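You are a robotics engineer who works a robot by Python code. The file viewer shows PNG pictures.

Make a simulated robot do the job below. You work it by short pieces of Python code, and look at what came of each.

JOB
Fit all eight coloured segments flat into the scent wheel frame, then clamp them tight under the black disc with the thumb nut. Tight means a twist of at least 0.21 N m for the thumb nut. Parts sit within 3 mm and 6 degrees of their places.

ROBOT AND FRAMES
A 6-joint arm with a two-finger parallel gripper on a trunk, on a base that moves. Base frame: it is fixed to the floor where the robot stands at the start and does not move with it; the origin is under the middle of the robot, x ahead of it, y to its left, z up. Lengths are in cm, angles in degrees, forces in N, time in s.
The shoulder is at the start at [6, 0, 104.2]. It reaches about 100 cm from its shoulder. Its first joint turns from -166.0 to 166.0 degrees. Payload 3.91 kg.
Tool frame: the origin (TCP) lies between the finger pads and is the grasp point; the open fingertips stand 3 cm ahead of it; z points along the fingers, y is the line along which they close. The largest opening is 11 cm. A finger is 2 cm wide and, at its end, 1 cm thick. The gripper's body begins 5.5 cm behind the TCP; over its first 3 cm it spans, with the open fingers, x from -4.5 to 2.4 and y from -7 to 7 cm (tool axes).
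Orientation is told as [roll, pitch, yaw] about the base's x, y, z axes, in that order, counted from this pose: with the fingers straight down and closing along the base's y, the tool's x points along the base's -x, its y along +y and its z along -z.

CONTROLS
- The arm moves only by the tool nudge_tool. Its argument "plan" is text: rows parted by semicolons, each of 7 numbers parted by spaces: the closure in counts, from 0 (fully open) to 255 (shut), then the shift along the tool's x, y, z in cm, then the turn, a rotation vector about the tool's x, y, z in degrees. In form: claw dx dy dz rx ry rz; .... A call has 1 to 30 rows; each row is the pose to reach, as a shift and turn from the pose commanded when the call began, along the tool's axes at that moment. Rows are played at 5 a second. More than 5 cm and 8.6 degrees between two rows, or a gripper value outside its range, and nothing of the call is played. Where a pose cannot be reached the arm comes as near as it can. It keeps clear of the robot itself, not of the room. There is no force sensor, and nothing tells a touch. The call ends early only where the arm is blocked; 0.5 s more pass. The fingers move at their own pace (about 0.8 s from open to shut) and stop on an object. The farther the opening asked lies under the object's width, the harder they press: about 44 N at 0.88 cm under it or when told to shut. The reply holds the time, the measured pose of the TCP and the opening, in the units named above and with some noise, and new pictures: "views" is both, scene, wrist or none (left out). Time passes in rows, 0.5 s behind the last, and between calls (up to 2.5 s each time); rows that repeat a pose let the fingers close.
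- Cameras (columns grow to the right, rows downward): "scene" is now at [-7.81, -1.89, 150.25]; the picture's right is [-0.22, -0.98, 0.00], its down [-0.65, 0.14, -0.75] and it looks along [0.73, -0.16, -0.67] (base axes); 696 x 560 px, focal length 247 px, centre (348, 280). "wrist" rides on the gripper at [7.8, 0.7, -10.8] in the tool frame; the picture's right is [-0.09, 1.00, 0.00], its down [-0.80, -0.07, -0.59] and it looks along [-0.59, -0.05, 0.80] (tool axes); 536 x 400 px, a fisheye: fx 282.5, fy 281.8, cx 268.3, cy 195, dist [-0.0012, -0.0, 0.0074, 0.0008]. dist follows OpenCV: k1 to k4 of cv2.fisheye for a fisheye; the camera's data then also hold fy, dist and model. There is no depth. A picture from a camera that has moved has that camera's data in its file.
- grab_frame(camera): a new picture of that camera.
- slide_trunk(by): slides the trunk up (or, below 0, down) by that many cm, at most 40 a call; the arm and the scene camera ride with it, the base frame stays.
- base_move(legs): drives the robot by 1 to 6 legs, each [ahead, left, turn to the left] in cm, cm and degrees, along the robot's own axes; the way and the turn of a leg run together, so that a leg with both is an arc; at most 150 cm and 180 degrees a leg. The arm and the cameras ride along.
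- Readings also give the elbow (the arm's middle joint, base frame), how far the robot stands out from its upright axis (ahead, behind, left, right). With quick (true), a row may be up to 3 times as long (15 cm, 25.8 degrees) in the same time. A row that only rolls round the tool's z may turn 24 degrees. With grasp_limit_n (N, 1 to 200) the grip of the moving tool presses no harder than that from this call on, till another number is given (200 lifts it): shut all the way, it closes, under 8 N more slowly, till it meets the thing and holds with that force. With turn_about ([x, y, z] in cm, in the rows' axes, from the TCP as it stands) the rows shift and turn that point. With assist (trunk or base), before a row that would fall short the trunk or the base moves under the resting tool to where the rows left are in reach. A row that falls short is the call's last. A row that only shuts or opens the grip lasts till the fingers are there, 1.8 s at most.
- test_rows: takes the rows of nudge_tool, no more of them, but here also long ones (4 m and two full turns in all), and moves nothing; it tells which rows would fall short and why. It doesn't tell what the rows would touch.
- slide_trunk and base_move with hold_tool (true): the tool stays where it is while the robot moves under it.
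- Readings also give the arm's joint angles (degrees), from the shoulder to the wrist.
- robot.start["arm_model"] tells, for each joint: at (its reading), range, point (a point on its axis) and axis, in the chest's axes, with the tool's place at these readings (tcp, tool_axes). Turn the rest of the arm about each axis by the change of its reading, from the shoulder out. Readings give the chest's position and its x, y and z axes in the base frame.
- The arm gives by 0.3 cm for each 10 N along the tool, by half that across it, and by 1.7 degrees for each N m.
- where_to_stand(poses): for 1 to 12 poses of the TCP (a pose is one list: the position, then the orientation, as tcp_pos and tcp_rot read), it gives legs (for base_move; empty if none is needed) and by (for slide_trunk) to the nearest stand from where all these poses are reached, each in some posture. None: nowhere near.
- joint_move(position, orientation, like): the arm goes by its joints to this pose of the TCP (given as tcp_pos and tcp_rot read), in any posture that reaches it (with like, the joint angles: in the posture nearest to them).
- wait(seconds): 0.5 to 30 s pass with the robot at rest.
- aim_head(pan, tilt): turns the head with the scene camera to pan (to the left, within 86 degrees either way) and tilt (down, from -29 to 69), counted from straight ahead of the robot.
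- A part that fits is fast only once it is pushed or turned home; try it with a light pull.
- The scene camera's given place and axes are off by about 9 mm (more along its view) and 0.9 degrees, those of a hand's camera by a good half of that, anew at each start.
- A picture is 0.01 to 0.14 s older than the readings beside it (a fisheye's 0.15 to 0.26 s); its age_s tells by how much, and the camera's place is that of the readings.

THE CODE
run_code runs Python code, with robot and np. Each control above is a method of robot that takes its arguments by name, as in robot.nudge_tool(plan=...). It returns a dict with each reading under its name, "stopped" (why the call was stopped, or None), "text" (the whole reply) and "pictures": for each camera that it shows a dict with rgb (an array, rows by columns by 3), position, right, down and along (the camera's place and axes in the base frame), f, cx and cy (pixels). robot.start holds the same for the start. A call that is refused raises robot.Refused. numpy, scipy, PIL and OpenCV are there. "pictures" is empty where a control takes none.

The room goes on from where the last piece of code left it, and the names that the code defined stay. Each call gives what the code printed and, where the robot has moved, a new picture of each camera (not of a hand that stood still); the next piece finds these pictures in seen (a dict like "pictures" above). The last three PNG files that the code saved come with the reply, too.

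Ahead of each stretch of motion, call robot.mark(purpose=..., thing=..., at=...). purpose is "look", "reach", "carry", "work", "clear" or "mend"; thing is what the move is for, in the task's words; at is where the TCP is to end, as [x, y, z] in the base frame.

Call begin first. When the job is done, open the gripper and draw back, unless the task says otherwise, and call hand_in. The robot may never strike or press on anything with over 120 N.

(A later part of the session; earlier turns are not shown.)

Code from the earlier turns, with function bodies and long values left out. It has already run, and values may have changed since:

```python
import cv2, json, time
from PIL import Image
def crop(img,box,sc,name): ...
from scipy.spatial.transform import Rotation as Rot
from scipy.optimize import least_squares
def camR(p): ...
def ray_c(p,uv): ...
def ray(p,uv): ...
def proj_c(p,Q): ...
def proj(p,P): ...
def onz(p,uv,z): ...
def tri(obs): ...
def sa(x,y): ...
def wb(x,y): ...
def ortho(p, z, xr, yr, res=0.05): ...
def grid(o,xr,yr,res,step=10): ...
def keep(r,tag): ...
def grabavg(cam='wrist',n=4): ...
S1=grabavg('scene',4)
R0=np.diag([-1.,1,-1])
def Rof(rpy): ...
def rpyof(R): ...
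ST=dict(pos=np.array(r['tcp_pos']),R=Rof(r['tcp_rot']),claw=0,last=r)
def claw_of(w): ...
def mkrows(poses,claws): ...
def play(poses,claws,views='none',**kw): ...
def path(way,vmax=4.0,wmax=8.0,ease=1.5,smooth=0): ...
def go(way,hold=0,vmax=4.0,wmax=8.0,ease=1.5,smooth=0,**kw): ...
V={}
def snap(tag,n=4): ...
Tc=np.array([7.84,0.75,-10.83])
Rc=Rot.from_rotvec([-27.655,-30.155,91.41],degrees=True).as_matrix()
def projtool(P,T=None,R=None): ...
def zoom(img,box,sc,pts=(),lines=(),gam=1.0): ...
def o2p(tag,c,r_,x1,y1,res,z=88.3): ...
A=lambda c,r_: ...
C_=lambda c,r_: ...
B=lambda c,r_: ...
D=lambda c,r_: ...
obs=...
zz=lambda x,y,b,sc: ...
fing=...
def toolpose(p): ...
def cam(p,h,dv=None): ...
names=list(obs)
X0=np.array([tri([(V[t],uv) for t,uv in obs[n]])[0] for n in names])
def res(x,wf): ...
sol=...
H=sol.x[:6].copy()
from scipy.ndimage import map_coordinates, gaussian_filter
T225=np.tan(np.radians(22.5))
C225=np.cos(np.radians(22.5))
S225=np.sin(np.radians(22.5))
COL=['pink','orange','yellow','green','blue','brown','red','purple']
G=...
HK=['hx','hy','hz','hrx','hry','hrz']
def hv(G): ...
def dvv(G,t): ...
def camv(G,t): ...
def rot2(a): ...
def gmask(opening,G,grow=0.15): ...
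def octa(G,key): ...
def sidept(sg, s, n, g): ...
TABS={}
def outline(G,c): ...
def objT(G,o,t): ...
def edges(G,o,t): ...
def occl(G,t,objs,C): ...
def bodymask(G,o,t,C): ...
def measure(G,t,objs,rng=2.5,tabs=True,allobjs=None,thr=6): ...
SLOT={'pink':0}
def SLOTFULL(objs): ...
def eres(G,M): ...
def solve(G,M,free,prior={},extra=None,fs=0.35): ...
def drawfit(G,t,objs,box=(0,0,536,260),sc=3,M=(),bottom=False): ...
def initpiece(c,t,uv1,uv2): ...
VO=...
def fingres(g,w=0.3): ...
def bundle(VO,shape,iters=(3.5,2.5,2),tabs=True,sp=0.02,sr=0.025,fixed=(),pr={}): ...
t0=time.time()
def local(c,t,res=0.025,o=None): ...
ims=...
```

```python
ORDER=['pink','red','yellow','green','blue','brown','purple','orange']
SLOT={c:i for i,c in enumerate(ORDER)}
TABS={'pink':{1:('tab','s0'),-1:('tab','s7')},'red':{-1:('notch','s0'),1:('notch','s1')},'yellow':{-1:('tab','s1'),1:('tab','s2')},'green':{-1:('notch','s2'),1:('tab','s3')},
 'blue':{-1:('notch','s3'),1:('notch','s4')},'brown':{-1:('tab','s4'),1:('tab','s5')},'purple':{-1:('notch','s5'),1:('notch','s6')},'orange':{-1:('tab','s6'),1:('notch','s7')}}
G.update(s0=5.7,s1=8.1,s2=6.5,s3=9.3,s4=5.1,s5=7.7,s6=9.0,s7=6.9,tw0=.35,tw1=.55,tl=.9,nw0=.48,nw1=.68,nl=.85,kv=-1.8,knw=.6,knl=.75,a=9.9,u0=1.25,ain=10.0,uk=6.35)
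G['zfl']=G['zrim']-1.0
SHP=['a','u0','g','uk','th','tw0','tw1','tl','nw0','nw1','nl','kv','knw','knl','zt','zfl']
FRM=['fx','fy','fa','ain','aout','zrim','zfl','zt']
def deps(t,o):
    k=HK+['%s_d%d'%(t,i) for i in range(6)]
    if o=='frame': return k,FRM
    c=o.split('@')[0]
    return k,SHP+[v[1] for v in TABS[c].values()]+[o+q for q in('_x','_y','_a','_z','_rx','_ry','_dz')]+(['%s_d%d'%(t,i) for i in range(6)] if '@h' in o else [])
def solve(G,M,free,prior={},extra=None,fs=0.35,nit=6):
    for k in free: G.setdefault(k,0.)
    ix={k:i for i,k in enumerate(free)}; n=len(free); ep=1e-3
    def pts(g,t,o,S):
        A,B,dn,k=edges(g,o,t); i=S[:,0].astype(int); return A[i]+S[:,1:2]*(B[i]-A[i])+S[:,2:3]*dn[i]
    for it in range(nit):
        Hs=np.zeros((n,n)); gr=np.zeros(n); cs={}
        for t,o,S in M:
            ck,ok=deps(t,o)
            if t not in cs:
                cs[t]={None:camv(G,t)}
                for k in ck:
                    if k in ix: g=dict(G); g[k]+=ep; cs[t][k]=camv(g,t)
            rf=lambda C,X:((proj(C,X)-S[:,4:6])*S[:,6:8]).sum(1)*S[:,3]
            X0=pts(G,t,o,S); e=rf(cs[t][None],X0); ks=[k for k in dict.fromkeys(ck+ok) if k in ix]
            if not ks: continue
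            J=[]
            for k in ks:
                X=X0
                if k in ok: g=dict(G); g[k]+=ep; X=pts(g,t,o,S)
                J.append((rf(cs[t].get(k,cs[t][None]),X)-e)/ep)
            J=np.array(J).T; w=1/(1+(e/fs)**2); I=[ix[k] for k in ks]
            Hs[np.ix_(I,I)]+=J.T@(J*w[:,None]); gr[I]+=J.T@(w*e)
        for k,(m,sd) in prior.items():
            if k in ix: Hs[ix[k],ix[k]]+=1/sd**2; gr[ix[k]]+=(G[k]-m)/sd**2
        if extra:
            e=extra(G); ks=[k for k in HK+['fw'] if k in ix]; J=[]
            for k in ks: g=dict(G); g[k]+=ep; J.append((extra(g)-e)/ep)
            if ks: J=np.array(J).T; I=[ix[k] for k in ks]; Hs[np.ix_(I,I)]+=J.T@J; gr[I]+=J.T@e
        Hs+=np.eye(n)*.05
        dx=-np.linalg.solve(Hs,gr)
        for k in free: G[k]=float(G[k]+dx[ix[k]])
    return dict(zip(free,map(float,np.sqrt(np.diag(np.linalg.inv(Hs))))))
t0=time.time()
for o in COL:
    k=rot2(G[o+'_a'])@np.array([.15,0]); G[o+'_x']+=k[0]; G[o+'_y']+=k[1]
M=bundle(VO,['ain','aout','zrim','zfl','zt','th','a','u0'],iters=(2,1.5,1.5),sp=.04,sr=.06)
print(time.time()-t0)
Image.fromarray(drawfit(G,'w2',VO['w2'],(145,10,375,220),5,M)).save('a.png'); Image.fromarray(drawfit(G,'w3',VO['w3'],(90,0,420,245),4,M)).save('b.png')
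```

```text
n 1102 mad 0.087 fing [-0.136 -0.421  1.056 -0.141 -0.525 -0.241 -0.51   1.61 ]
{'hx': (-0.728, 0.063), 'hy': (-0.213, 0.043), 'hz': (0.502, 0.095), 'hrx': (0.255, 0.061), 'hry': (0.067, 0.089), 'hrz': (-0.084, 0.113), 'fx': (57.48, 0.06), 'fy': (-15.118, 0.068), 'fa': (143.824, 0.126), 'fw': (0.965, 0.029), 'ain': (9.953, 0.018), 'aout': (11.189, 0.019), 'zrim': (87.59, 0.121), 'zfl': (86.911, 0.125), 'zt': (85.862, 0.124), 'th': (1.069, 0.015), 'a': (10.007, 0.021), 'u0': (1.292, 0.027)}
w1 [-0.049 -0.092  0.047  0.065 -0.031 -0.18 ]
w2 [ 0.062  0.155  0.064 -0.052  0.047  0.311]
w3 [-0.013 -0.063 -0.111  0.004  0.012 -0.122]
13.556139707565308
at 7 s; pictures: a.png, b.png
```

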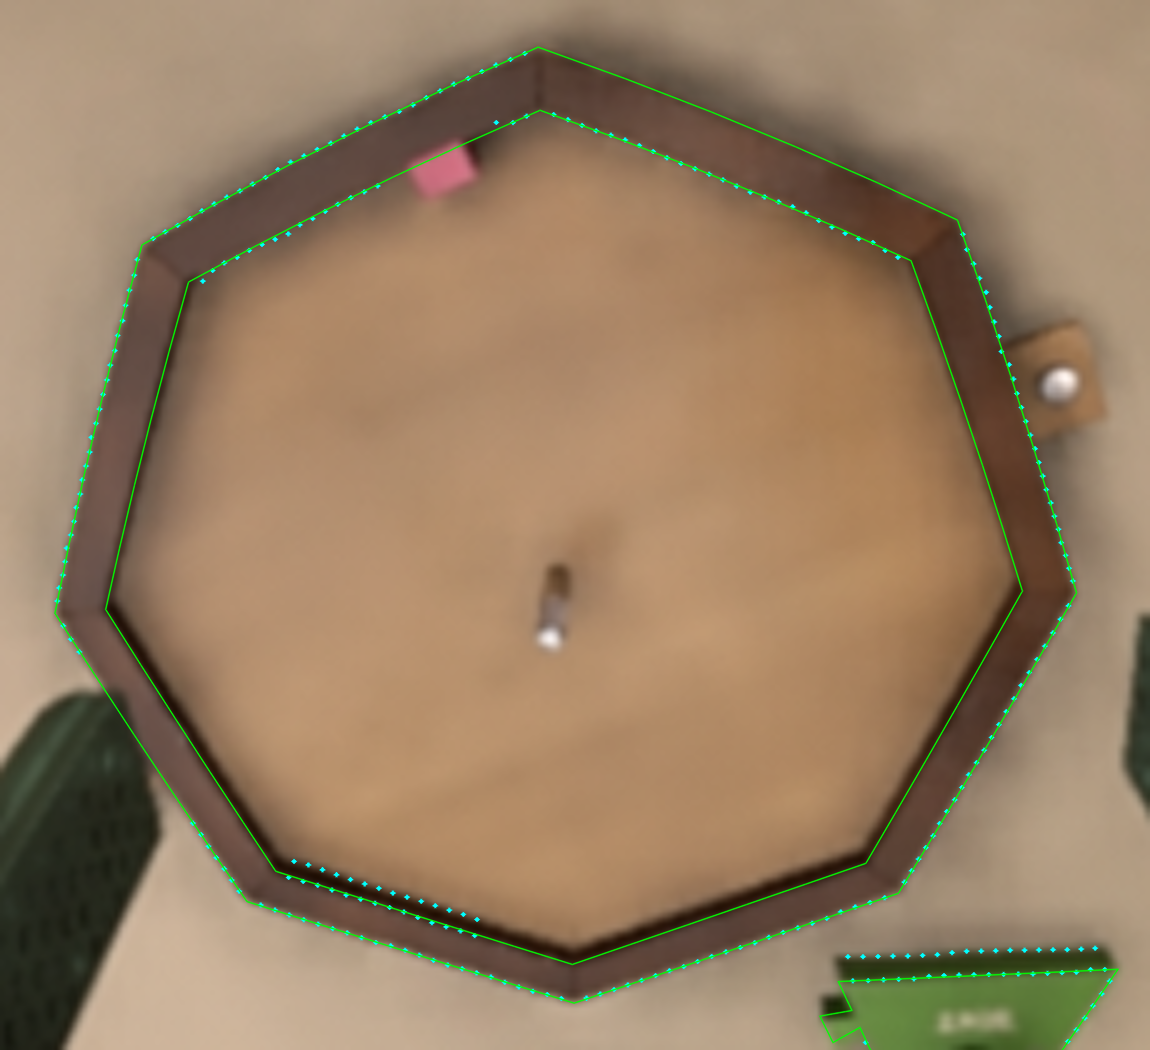

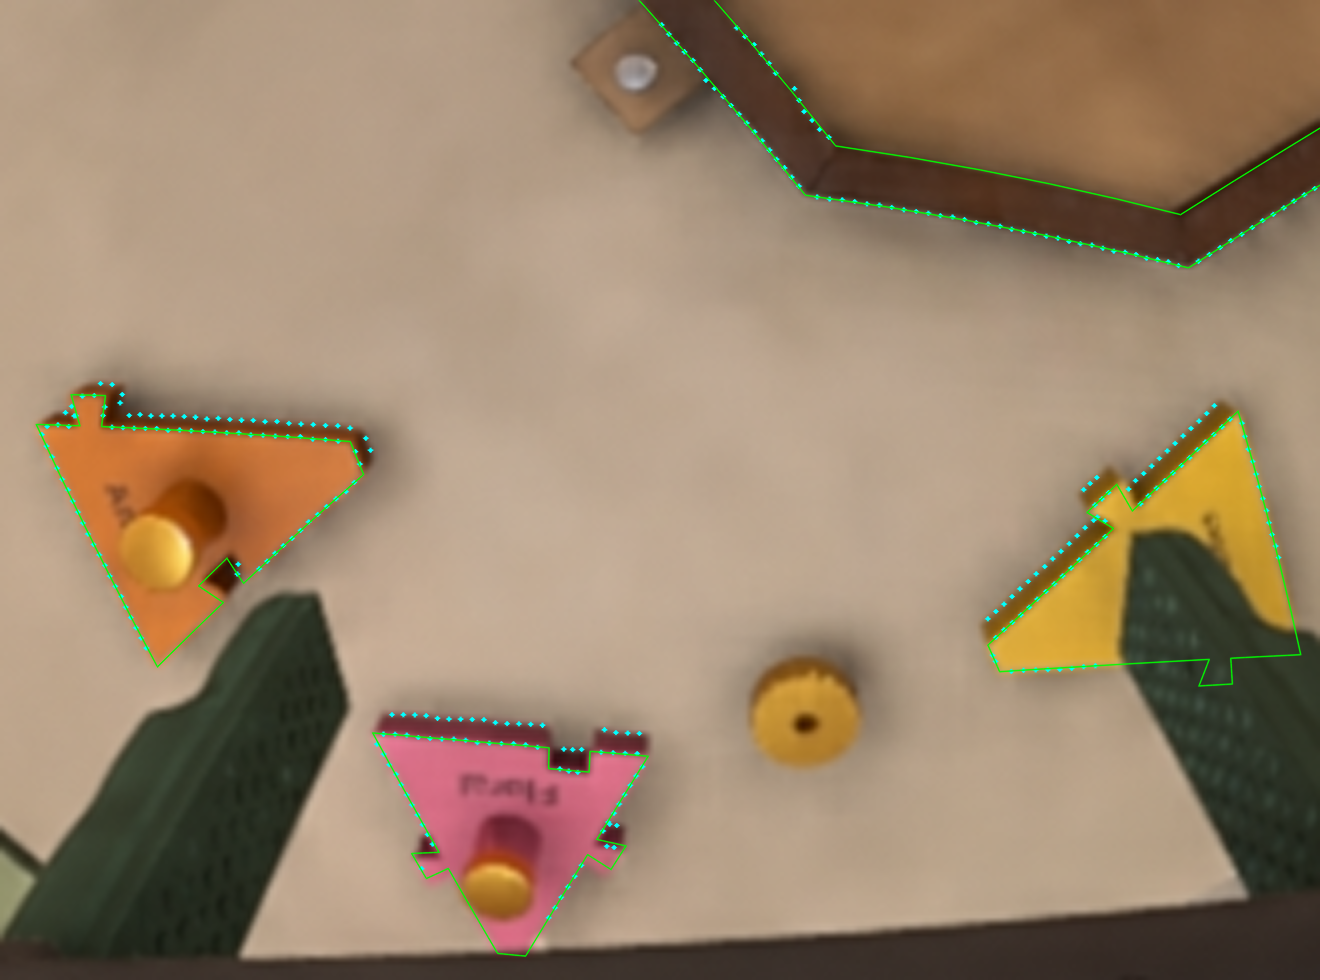

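```python
print([ (c,round(G[c+'_x'],2),round(G[c+'_y'],2),round(G[c+'_a'],1)) for c in ORDER])
r=go([(G['pink_x'],G['pink_y'],96.5,G['pink_a']-180,claw_of(4.6))],hold=1)
p=snap('p1')
VO['p1']=['pink','orange']
Image.fromarray(drawfit(G,'p1',VO['p1'],(100,0,440,250),4)).save('a.png')
print(toolpose(p)[0],rpyof(toolpose(p)[1]))
```

```text
[('pink', 51.45, -47.44, 99.2), ('red', 94.87, 4.37, -114.8), ('yellow', 67.07, -33.95, 43.0), ('green', 75.4, -22.39, 123.2), ('blue', 75.5, 8.31, -96.5), ('brown', 85.83, -3.86, -48.9), ('purple', 68.58, 21.46, -16.1), ('orange', 41.08, -38.47, -150.9)]
t 9.7 tcp [51.27, -47.36, 96.41] [0.4, -0.1, -81.0] err [-0.185  0.08  -0.09 ] [-0.04 -0.41 -0.17] open 4.65 J [25.2, 56.5, 0.0, 50.1, 0.3, 73.1, 19.9] stopped None
[ 51.177 -47.385  96.511] [  0.346   0.034 -81.093]
at 10 s; pictures: scene, wrist, a.png
```

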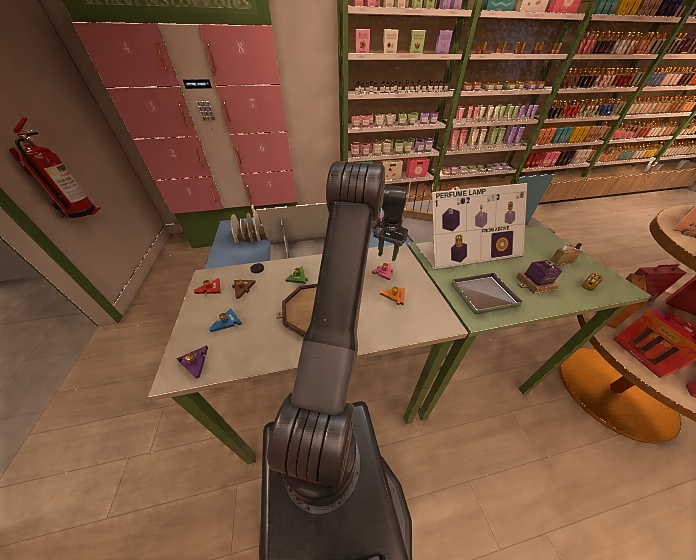

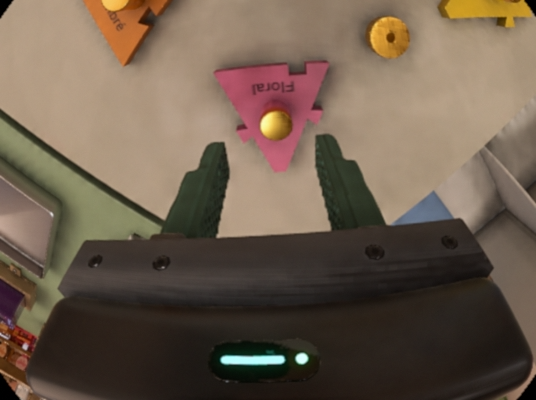

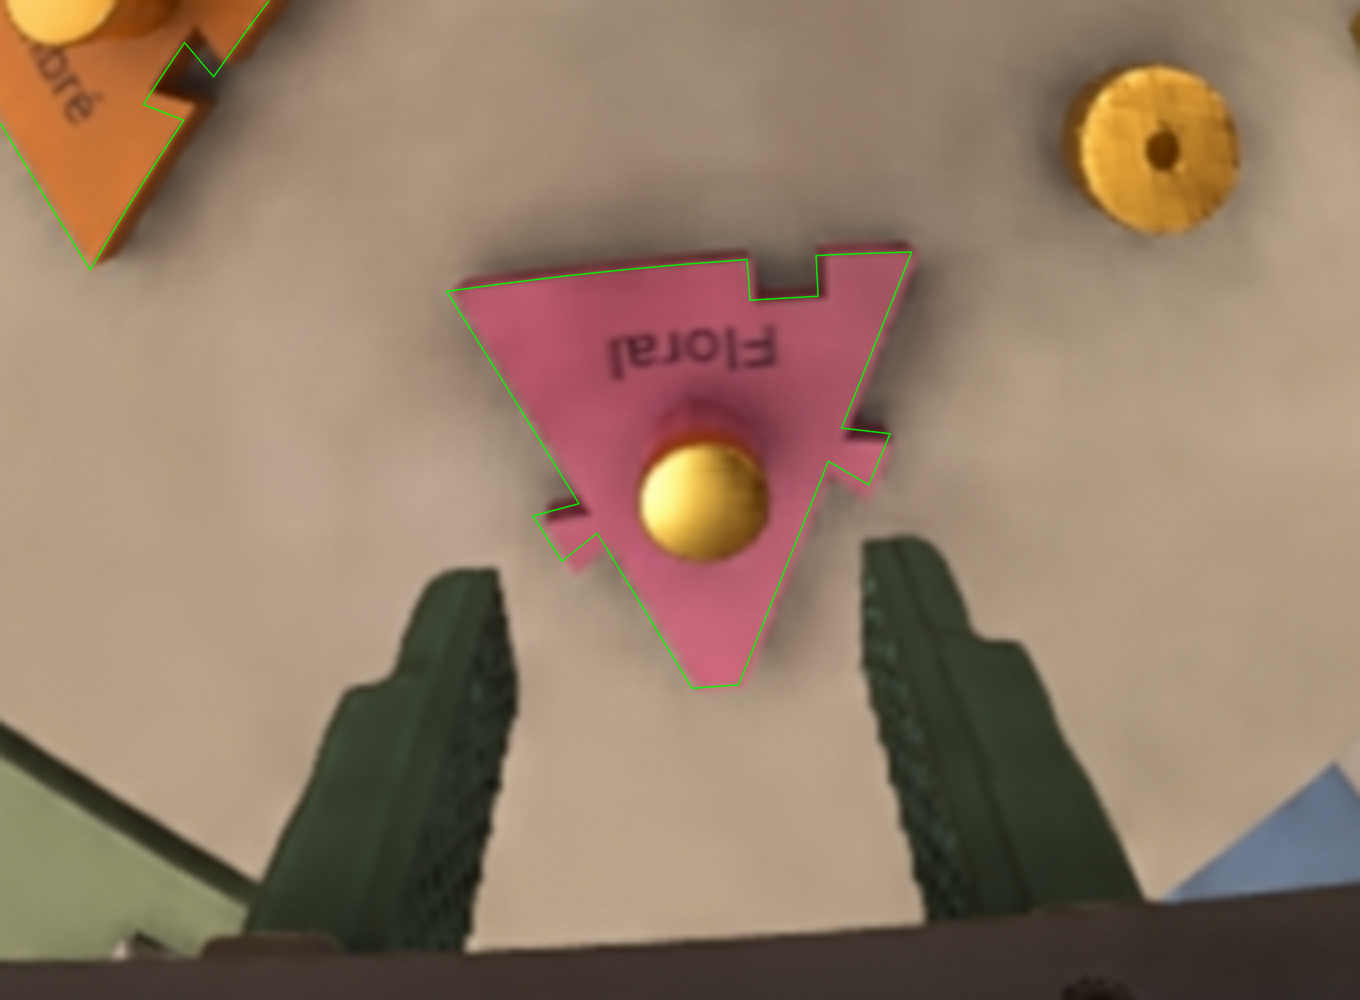

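```python
G.update(s0=5.5,s7=6.75,s2=6.4)
VO['p1']=['pink','orange','yellow']
M=bundle(VO,['ain','aout','zrim','zfl','zt','th','a','u0','s0','s7','s6','s2','tw0','tw1','tl','nw0','nw1','nl','kv','knw','knl'],iters=(2,1.5,1.5),sp=.04,sr=.06)
X,e=tri([(camv(G,'p1'),zz(704,502,(100,0),4)),(camv(G,'w3'),zz(745,825,(90,85),6)),(camv(G,'w1'),C_(978,685)[1])]); P,R=objT(G,'pink','p1'); print(X,e,R.T@(X-P))
X,e=tri([(camv(G,'p1'),zz(1162,150,(100,0),4)),(camv(G,'w3'),zz(1207,577,(90,85),6)),(camv(G,'w1'),C_(787,527)[1])]); print('nut',X,e); NUT=X
print(onz(camv(G,'p1'),[zz(1080,150,(100,0),4),zz(1240,150,(100,0),4),zz(1146,150,(100,0),4),zz(1179,150,(100,0),4)],X[2]))
print(onz(camv(G,'p1'),[zz(640,502,(100,0),4),zz(769,502,(100,0),4)],89.5))
X,e=tri([(camv(G,'w2'),zz(549,638,(145,10),5)),(camv(G,'w1'),C_(335,565)[1])]); print('stud',X,e)
Image.fromarray(np.hstack([local('pink','p1',.0125)[:,:], local('pink','w3',.0125)])).save('a.png')
```

```text
n 1348 mad 0.085 fing [-0.157 -0.546  0.999 -0.251 -0.518 -0.132 -0.552  1.705]
{'hx': (-0.724, 0.062), 'hy': (-0.224, 0.042), 'hz': (0.505, 0.095), 'hrx': (0.247, 0.057), 'hry': (0.047, 0.077), 'hrz': (-0.162, 0.09), 'fx': (57.503, 0.056), 'fy': (-15.115, 0.062), 'fa': (143.9, 0.105), 'fw': (0.965, 0.029), 'ain': (9.946, 0.015), 'aout': (11.181, 0.016), 'zrim': (87.632, 0.115), 'zfl': (86.954, 0.119), 'zt': (85.904, 0.116), 'th': (1.075, 0.013), 'a': (10.003, 0.019), 'u0': (1.289, 0.016), 's0': (5.448, 0.019), 's7': (6.64, 0.019), 's6': (9.036, 0.034), 's2': (6.629, 0.034), 'tw0': (0.361, 0.025), 'tw1': (0.639, 0.024), 'tl': (0.888, 0.009), 'nw0': (0.434, 0.042), 'nw1': (0.723, 0.043), 'nl': (0.906, 0.013), 'kv': (-1.935, 1.261), 'knw': (0.746, 1.261), 'knl': (0.783, 0.018)}
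w1 [-0.069 -0.094  0.054  0.063 -0.011 -0.18 ]
w2 [ 0.078  0.153  0.081 -0.055  0.057  0.314]
w3 [ 0.028 -0.055 -0.089  0.01   0.002 -0.124]
p1 [-0.038 -0.004 -0.046 -0.019 -0.013  0.005]
[ 51.494 -47.339  89.383] [array([-0.3, -0.2]), array([-0.1,  0.1]), array([0.1, 0.1])] [6.425 0.024 2.404]
nut [ 58.842 -40.49   87.694] [array([0.3, 0.2]), array([0.1, 0.1]), array([-0.1, -0.2])]
[[ 57.337 -40.802  87.694]
 [ 60.296 -40.129  87.694]
 [ 58.523 -40.55   87.694]
 [ 59.133 -40.41   87.694]]
[[ 50.465 -47.38   89.5  ]
 [ 52.574 -47.22   89.5  ]]
stud [ 57.467 -15.075  90.627] [array([0.2, 0.5]), array([-0. , -0.3])]
at 10 s; pictures: a.png
```

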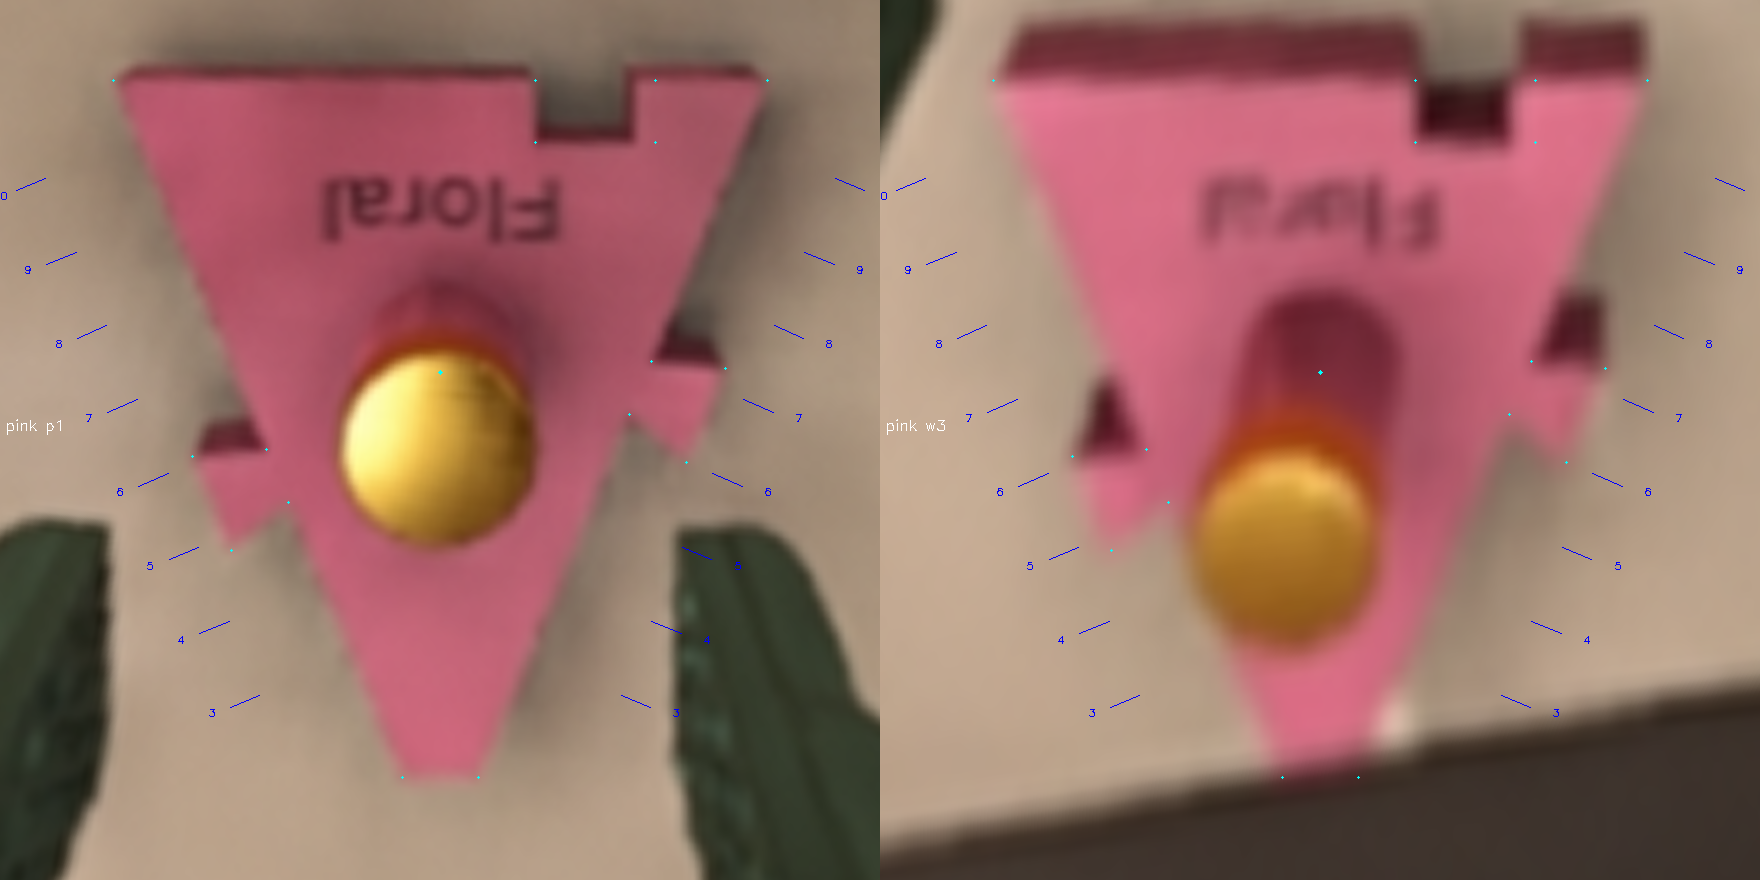

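```python
G.update(kv=-1.81,knw=.61)
# move the model's reference point onto the knob's axis
for o in COL:
    k=rot2(G[o+'_a'])@np.array([6.42-G['uk'],0]); G[o+'_x']+=k[0]; G[o+'_y']+=k[1]
G['uk']=6.42; G['hk']=2.4
def truepose(t):
    P,R=toolpose(V[t]); dv=dvv(G,t); return P+dv[:3],Rot.from_rotvec(dv[3:],degrees=True).as_matrix()@R
def rebase(t):
    P,R=truepose(t); print('rebase',P-ST['pos'],Rot.from_matrix(R@ST['R'].T).as_rotvec(degrees=True)); ST['pos'],ST['R']=P,R
rebase('p1')
ZG=G['zt']+G['th']+0.45+3
tgt=(G['pink_x'],G['pink_y'],ZG,G['pink_a']-180)
robot.mark(purpose='reach',thing='pink segment',at=list(map(float,tgt[:3])))
P,C,y=path([tgt],vmax=2.5); P+=[P[-1]]*2; C+=[C[-1],255]
r=play(P,C,grasp_limit_n=25); ST['yaw']=y
p=snap('p2'); print(toolpose(p)[0],rpyof(toolpose(p)[1]))
Image.fromarray(drawfit(G,'p2',['pink'],(100,0,440,250),4)).save('a.png')
```

```text
rebase [-0.316  0.051 -0.035] [ 0.069 -0.349 -0.262]
t 13.1 tcp [51.77, -47.56, 90.45] [-0.2, 0.3, -80.4] err [ 0.251 -0.219  0.021] [0.26 0.25 0.27] open 2.05 J [24.8, 60.9, 0.0, 51.6, -0.1, 67.7, 19.9] stopped None
[ 51.582 -47.397  90.455] [ -0.147   0.342 -80.456]
at 13 s; pictures: scene, wrist, a.png
```

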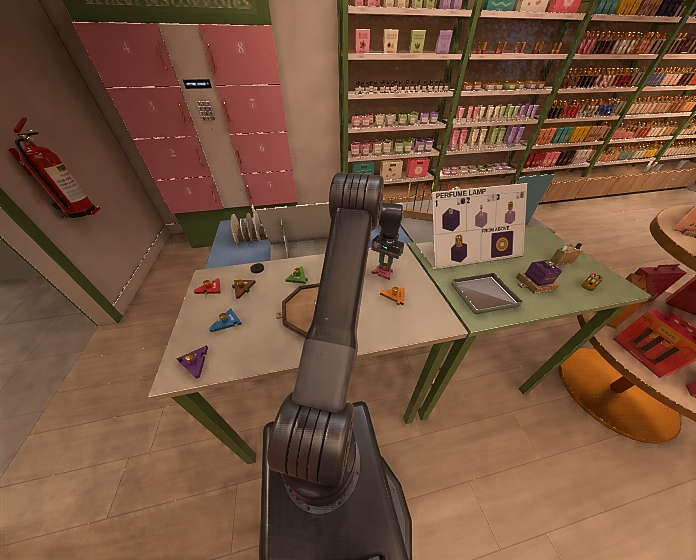

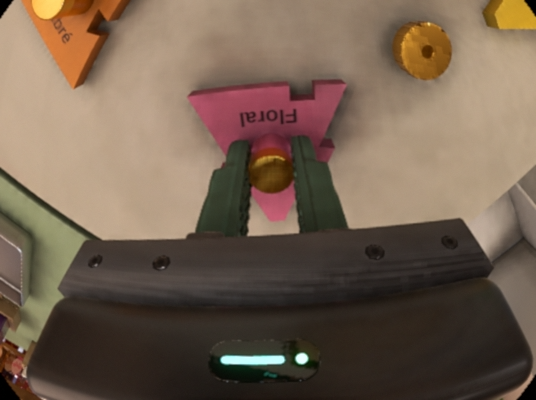

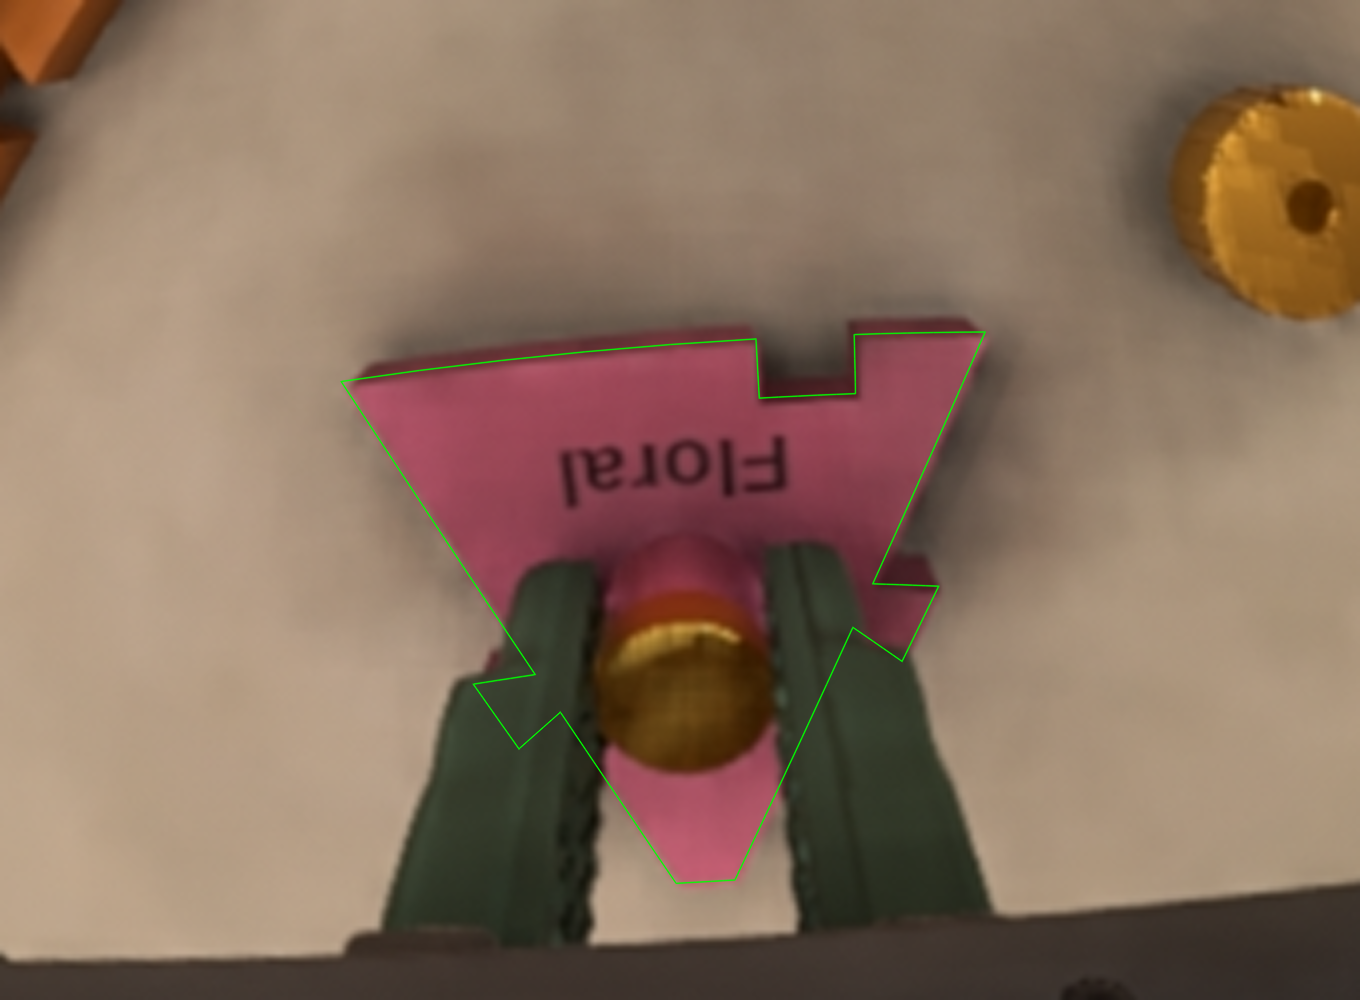

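```python
def handinit(o,src,t):
    """in-hand instance o from the table instance src as seen in view t"""
    P,R=truepose(t); F=R@R0; Pp,Rp=objT(G,src,t); k=F.T@(Pp+Rp@np.array([G['uk'],0,0])-P)
    a,rx,ry=Rot.from_matrix(F.T@Rp).as_euler('zxy',degrees=True)
    G.update({o+'_x':k[0],o+'_y':k[1],o+'_z':k[2],o+'_a':a,o+'_rx':rx,o+'_ry':ry}); print(o,k,a,rx,ry)
def fitlocal(t,objs,freeobjs,iters=(2.5,1.5),sp=.07,sr=.08,pr={},fv=True,allobjs=None):
    free=(['%s_d%d'%(t,i) for i in range(6)] if fv else []); prior={k:(0,(sp if i<3 else sr)/.3) for i,k in enumerate(free)}
    for o in freeobjs:
        ks=[o+k for k in (('_x','_y','_a')+(('_z','_rx','_ry') if '@h' in o else ()))]; free+=ks
        if '@h' in o:
            prior[o+'_z']=(G[o+'_z'],.05/.3); prior[o+'_rx']=(G[o+'_rx'],.3/.3); prior[o+'_ry']=(G[o+'_ry'],.3/.3)
    prior.update(pr)
    for rg in iters:
        M=measure(G,t,objs,rg,allobjs=allobjs); sd=solve(G,M,free,prior)
    es=eres(G,M); print(t,[(m[1],len(e),round(float(np.median(np.abs(e))),2)) for m,e in zip(M,es)],'dv',dvv(G,t))
    for o in freeobjs: print(' ',o,[round(G[o+k],3) for k in('_x','_y','_a','_z','_rx','_ry') if o+k in G])
    return M
def slotpose(c,du=0.0):
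    a=G['fa']+45*SLOT[c]; k=np.array([G['fx'],G['fy']])+rot2(a)@np.array([G['uk']+du,0]); return k,a
def tool_for(o,k,a,zbot,near):
    """tcp position and yaw that put the held piece's knob at k, heading a, underside at zbot"""
    yaw=a-G[o+'_a']; yaw+=360*round((near-yaw)/360)
    xy=k-rot2(yaw)@np.array([G[o+'_x'],G[o+'_y']]); return (xy[0],xy[1],zbot+G['th']-G[o+'_z'],yaw)
G['pink@t_x'],G['pink@t_y'],G['pink@t_a']=G['pink_x'],G['pink_y'],G['pink_a']
M=fitlocal('p2',['pink@t','orange'],['pink@t']); VO['p2']=['pink@t','orange']
handinit('pink@h','pink@t','p2')
rebase('p2')
k,a=slotpose('pink',-.1); tg=tool_for('pink@h',k,a,88.6,-36); print(tg)
robot.mark(purpose='carry',thing='pink segment',at=[tg[0],tg[1],float(G['zfl']+G['th']-G['pink@h_z'])])
x,y,z=ST['pos']
r=go([(x,y,z+4,ST['yaw']),(x,y+3,z+6.5,ST['yaw']+3),(tg[0],tg[1]-1,z+6.5,tg[3]),tg],smooth=1,hold=1)
p=snap('p3')
Image.fromarray(drawfit(G,'p3',['frame','pink@h'],(40,0,500,250),3.2)).save('a.png')
```

```text
p2 [('pink@t', 165, 0.11), ('orange', 105, 0.09)] dv [ 0.105  0.091  0.008 -0.026  0.004 -0.06 ]
  pink@t [51.681, -47.312, 99.326]
pink@h [ 0.025  0.003 -3.485] 179.84128282763862 0.1555532832436752 -0.31718776015014105
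rebase [0.168 0.035 0.035] [0.287 0.205 0.156]
(np.float64(52.37514068558632), np.float64(-11.379134792475798), np.float64(93.15977966871624), np.float64(-35.94168204772933))
t 17.2 tcp [52.42, -11.57, 92.9] [-0.4, 0.1, -35.8] err [ 0.045 -0.191 -0.26 ] [-0.27  0.32  0.14] open 0.0 J [-3.5, 30.0, 0.0, 109.3, -0.5, 40.8, 3.9] stopped None
at 17 s; pictures: scene, wrist, a.png
```

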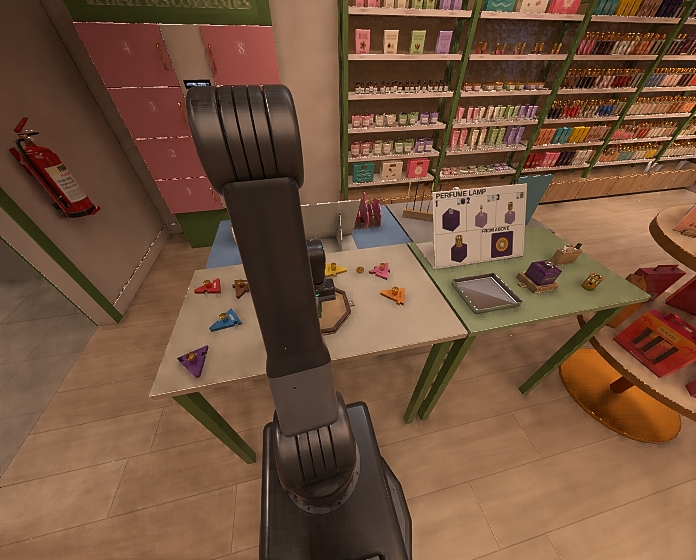

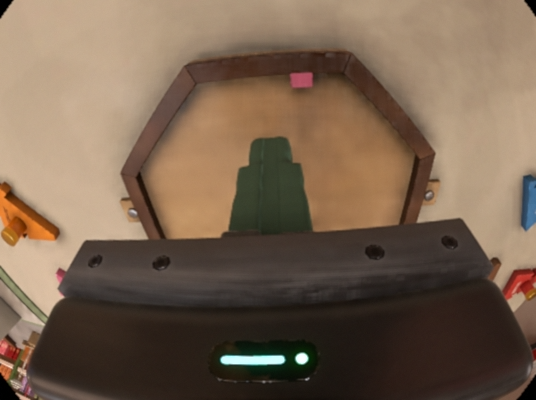

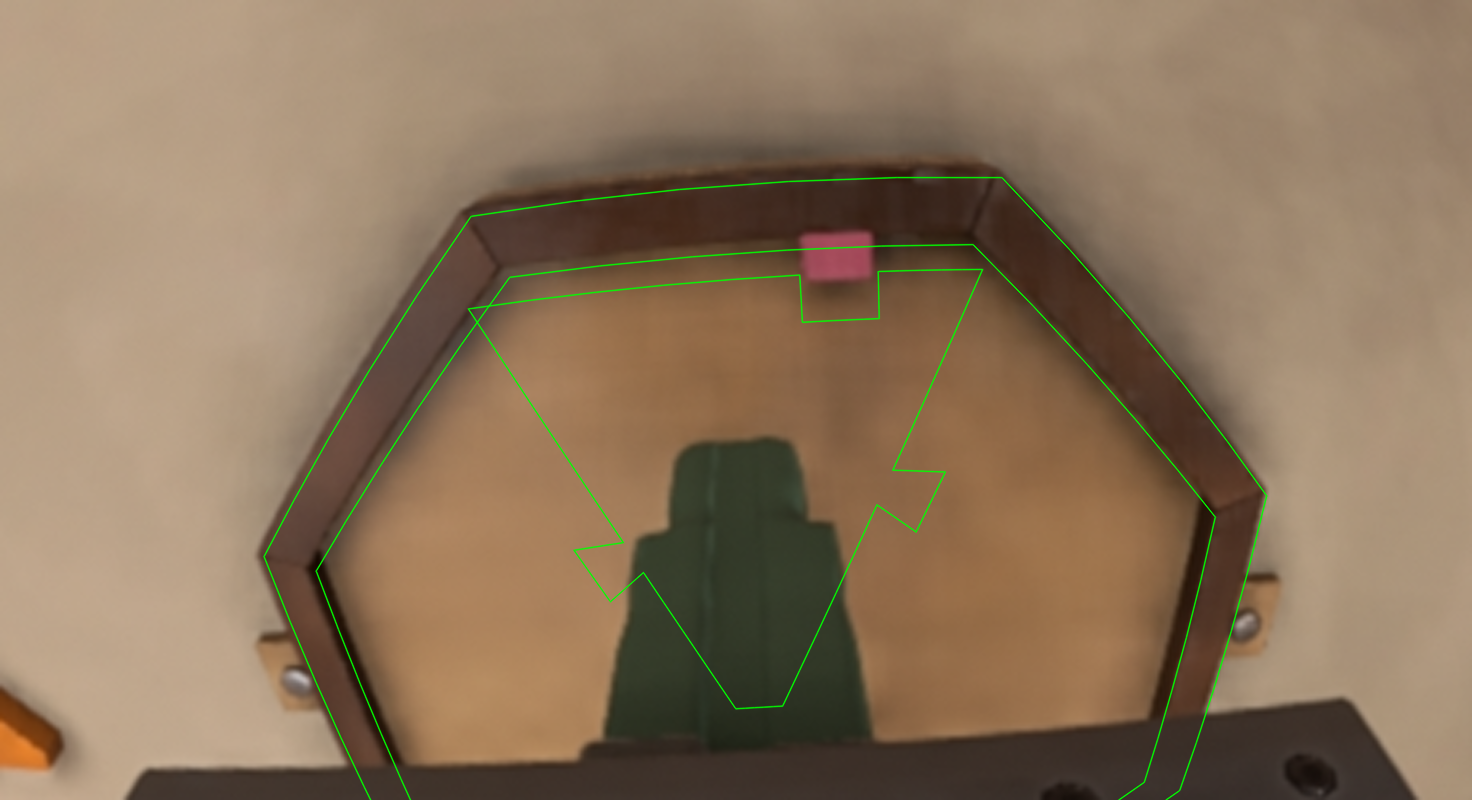

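```python
S2=grabavg('scene',4)
a=ortho(S1,87,(35,70),(-60,-25),.05); b=ortho(S2,87,(35,70),(-60,-25),.05)
Image.fromarray(np.hstack([grid(a,(35,70),(-60,-25),.05,5),grid(b,(35,70),(-60,-25),.05,5)])).save('a.png')
print(ST['last']['text'])
ST_save=dict(ST)
Image.fromarray(np.hstack([zoom(V['p2']['rgb'],(215,120,330,240),7,gam=.6),zoom(V['p1']['rgb'],(215,90,330,210),7,gam=.6)])).save('b.png')
```

```text
clock: 17.2
tcp_pos: [52.42, -11.57, 92.9]
tcp_rot: [-0.4, 0.1, -35.8]
opening: 0.0
joint angles: [-3.5, 30.0, 0.0, 109.3, -0.5, 40.8, 3.9]
elbow: [39.1, 4.63, 144.14]
joints allow a turn about the tool's z of: [170.0, -170.0]
trunk travel left (down, up): [-45.7, 8.3]
robot x, y, heading: [19.92, 17.36, -35.8]
stands out: [47.8, 28.0, 28.0, 28.0]
chest position: [19.88, 17.29, 104.25]
chest axes: [[0.8112, -0.5848, -0.0008], [0.5848, 0.8112, 0.0], [0.0007, -0.0005, 1.0]]
head pan, tilt: [-12.4, 41.7]
at 17 s; pictures: a.png, b.png
```

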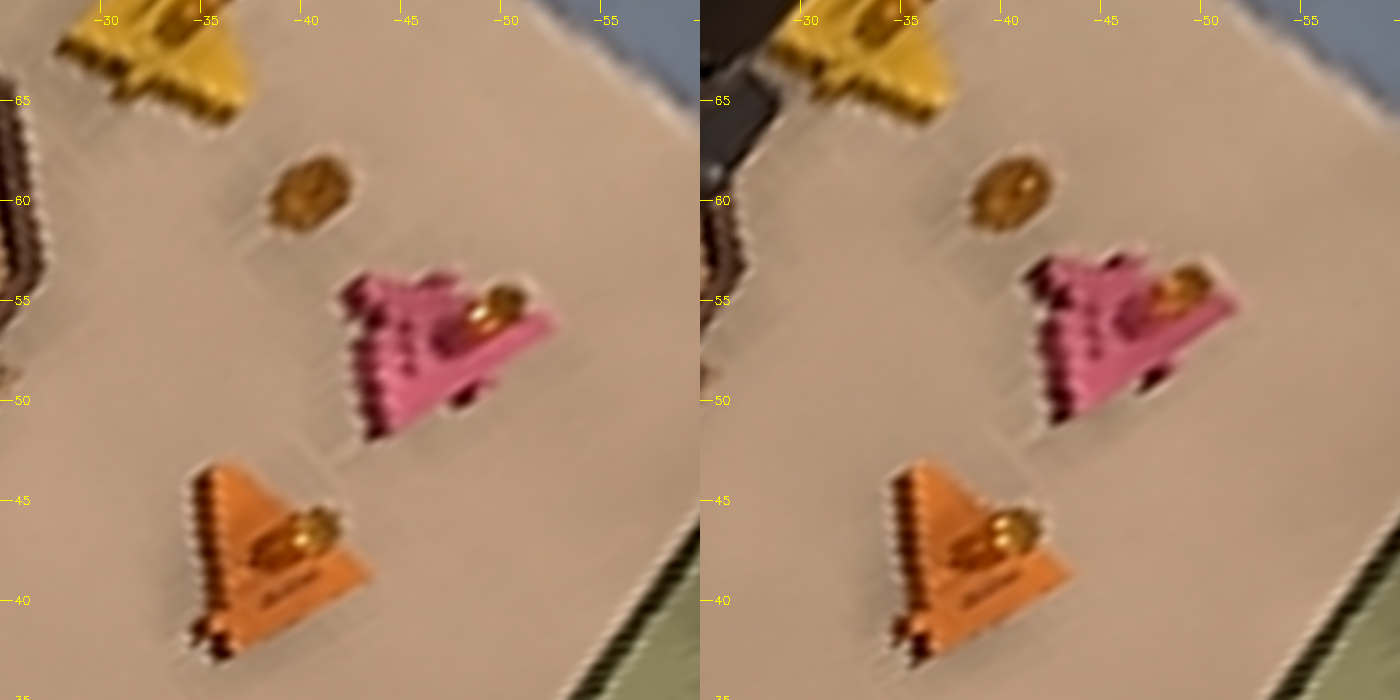

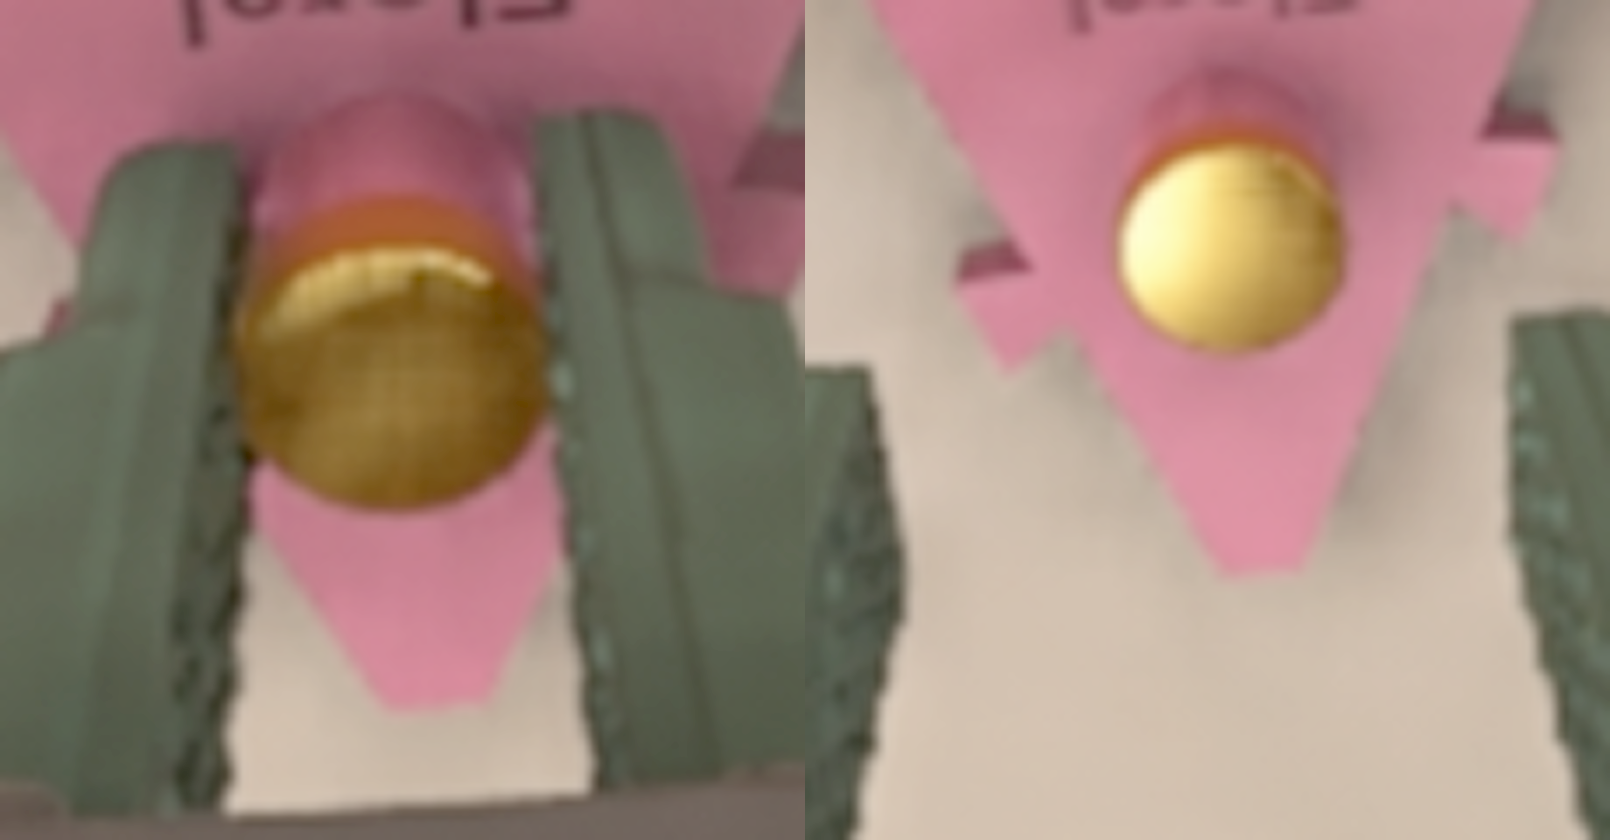

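```python
def grabpose(t,objs,rngs=(6,4,2.5)):
    return fitlocal(t,objs,[],iters=rngs,sp=.15,sr=.2)
M=grabpose('p3',['frame'])
VO['p3']=['frame','orange','blue','red']
SHAPE=['ain','aout','zrim','zfl','zt','th','a','u0','s0','s7','s6','s2','tw0','tw1','tl','nw0','nw1','nl','kv','knw','knl']
M=bundle(VO,SHAPE,iters=(2.5,1.5,1.5),sp=.07,sr=.08)
Image.fromarray(drawfit(G,'p3',['frame'],(100,30,460,250),4,M,bottom=False)).save('a.png')
```

```text
p3 [('frame', 231, 0.14)] dv [ 0.236 -0.056 -0.067  0.304  0.155 -0.095]
n 1960 mad 0.081 fing [-0.2   -0.647  0.977 -0.31  -0.059 -0.425 -0.086  1.449]
{'hx': (-0.761, 0.06), 'hy': (-0.244, 0.043), 'hz': (0.531, 0.094), 'hrx': (0.209, 0.057), 'hry': (0.087, 0.073), 'hrz': (-0.126, 0.112), 'fx': (57.456, 0.063), 'fy': (-15.148, 0.065), 'fa': (143.943, 0.117), 'fw': (0.964, 0.029), 'ain': (9.967, 0.018), 'aout': (11.18, 0.02), 'zrim': (87.623, 0.115), 'zfl': (86.883, 0.116), 'zt': (85.836, 0.116), 'th': (1.097, 0.009), 'a': (10.0, 0.02), 'u0': (1.283, 0.014), 's0': (5.442, 0.019), 's7': (6.643, 0.016), 's6': (9.038, 0.035), 's2': (6.625, 0.034), 'tw0': (0.358, 0.023), 'tw1': (0.643, 0.023), 'tl': (0.888, 0.009), 'nw0': (0.434, 0.018), 'nw1': (0.722, 0.018), 'nl': (0.9, 0.009), 'kv': (-1.865, 0.017), 'knw': (0.697, 0.016), 'knl': (0.79, 0.009)}
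w1 [-0.118 -0.11   0.13   0.089 -0.01  -0.166]
w2 [ 0.037  0.169  0.103 -0.117  0.08   0.326]
w3 [-0.015 -0.076 -0.086  0.036  0.049 -0.131]
p1 [-0.103 -0.022 -0.07  -0.025 -0.011  0.024]
p2 [ 0.048  0.077 -0.005 -0.02  -0.    -0.04 ]
p3 [ 0.151 -0.038 -0.072  0.055 -0.032  0.005]
at 17 s; pictures: a.png
```

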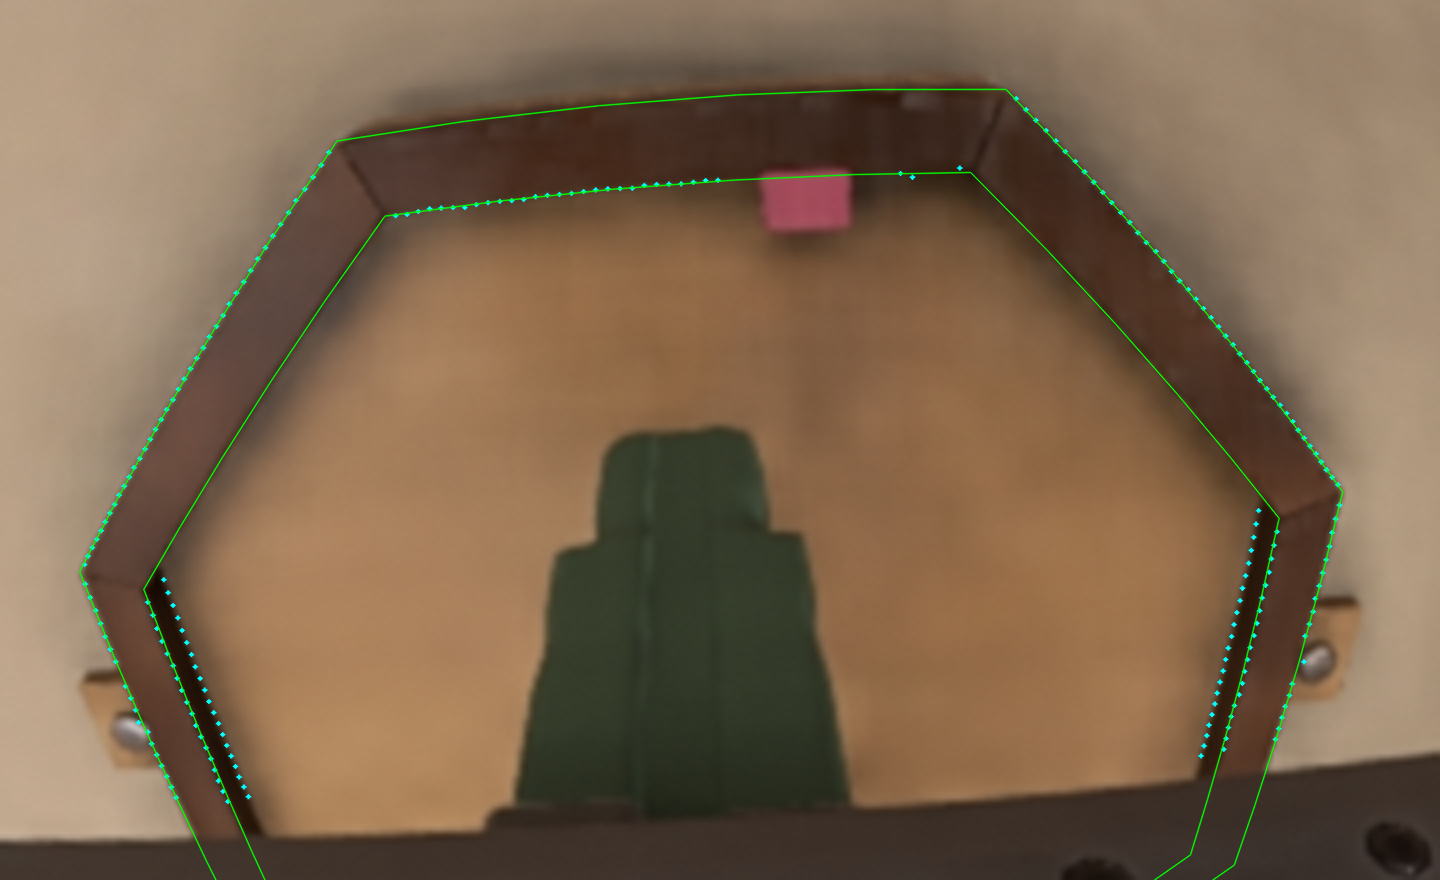

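```python
rebase('p3')
for k,d in (('_x',.9),('_y',.9),('_a',0)): G['pink@2'+k]=G['pink'+k]+d
robot.mark(purpose='mend',thing='pink segment',at=[52.4,-46.4,90.1])
x,y,z=ST['pos']; c=claw_of(4.2)
r=go([(x,y-2,96,ST['yaw']-3,230),(G['pink@2_x'],G['pink@2_y']+2,96,-78,c),(G['pink@2_x'],G['pink@2_y'],94.3,-80.7,c)],smooth=1,hold=1)
p=snap('p4')
M=fitlocal('p4',['pink@2','orange'],['pink@2'],iters=(7,4,2,1.5))
Image.fromarray(drawfit(G,'p4',['pink@2','orange'],(100,0,440,250),4,M)).save('a.png')
```

```text
rebase [-0.018 -0.202 -0.203] [-0.164  0.37   0.07 ]
t 20.7 tcp [52.32, -46.53, 94.42] [0.2, -0.3, -80.7] err [-0.026 -0.054  0.12 ] [-0.26 -0.25  0.  ] open 4.22 J [24.0, 57.1, 0.0, 52.3, 0.1, 70.2, 21.0] stopped None
p4 [('pink@2', 148, 0.13), ('orange', 108, 0.07)] dv [-0.104 -0.019 -0.284  0.023  0.149  0.012]
  pink@2 [52.148, -46.413, 99.762]
at 21 s; pictures: scene, wrist, a.png
```

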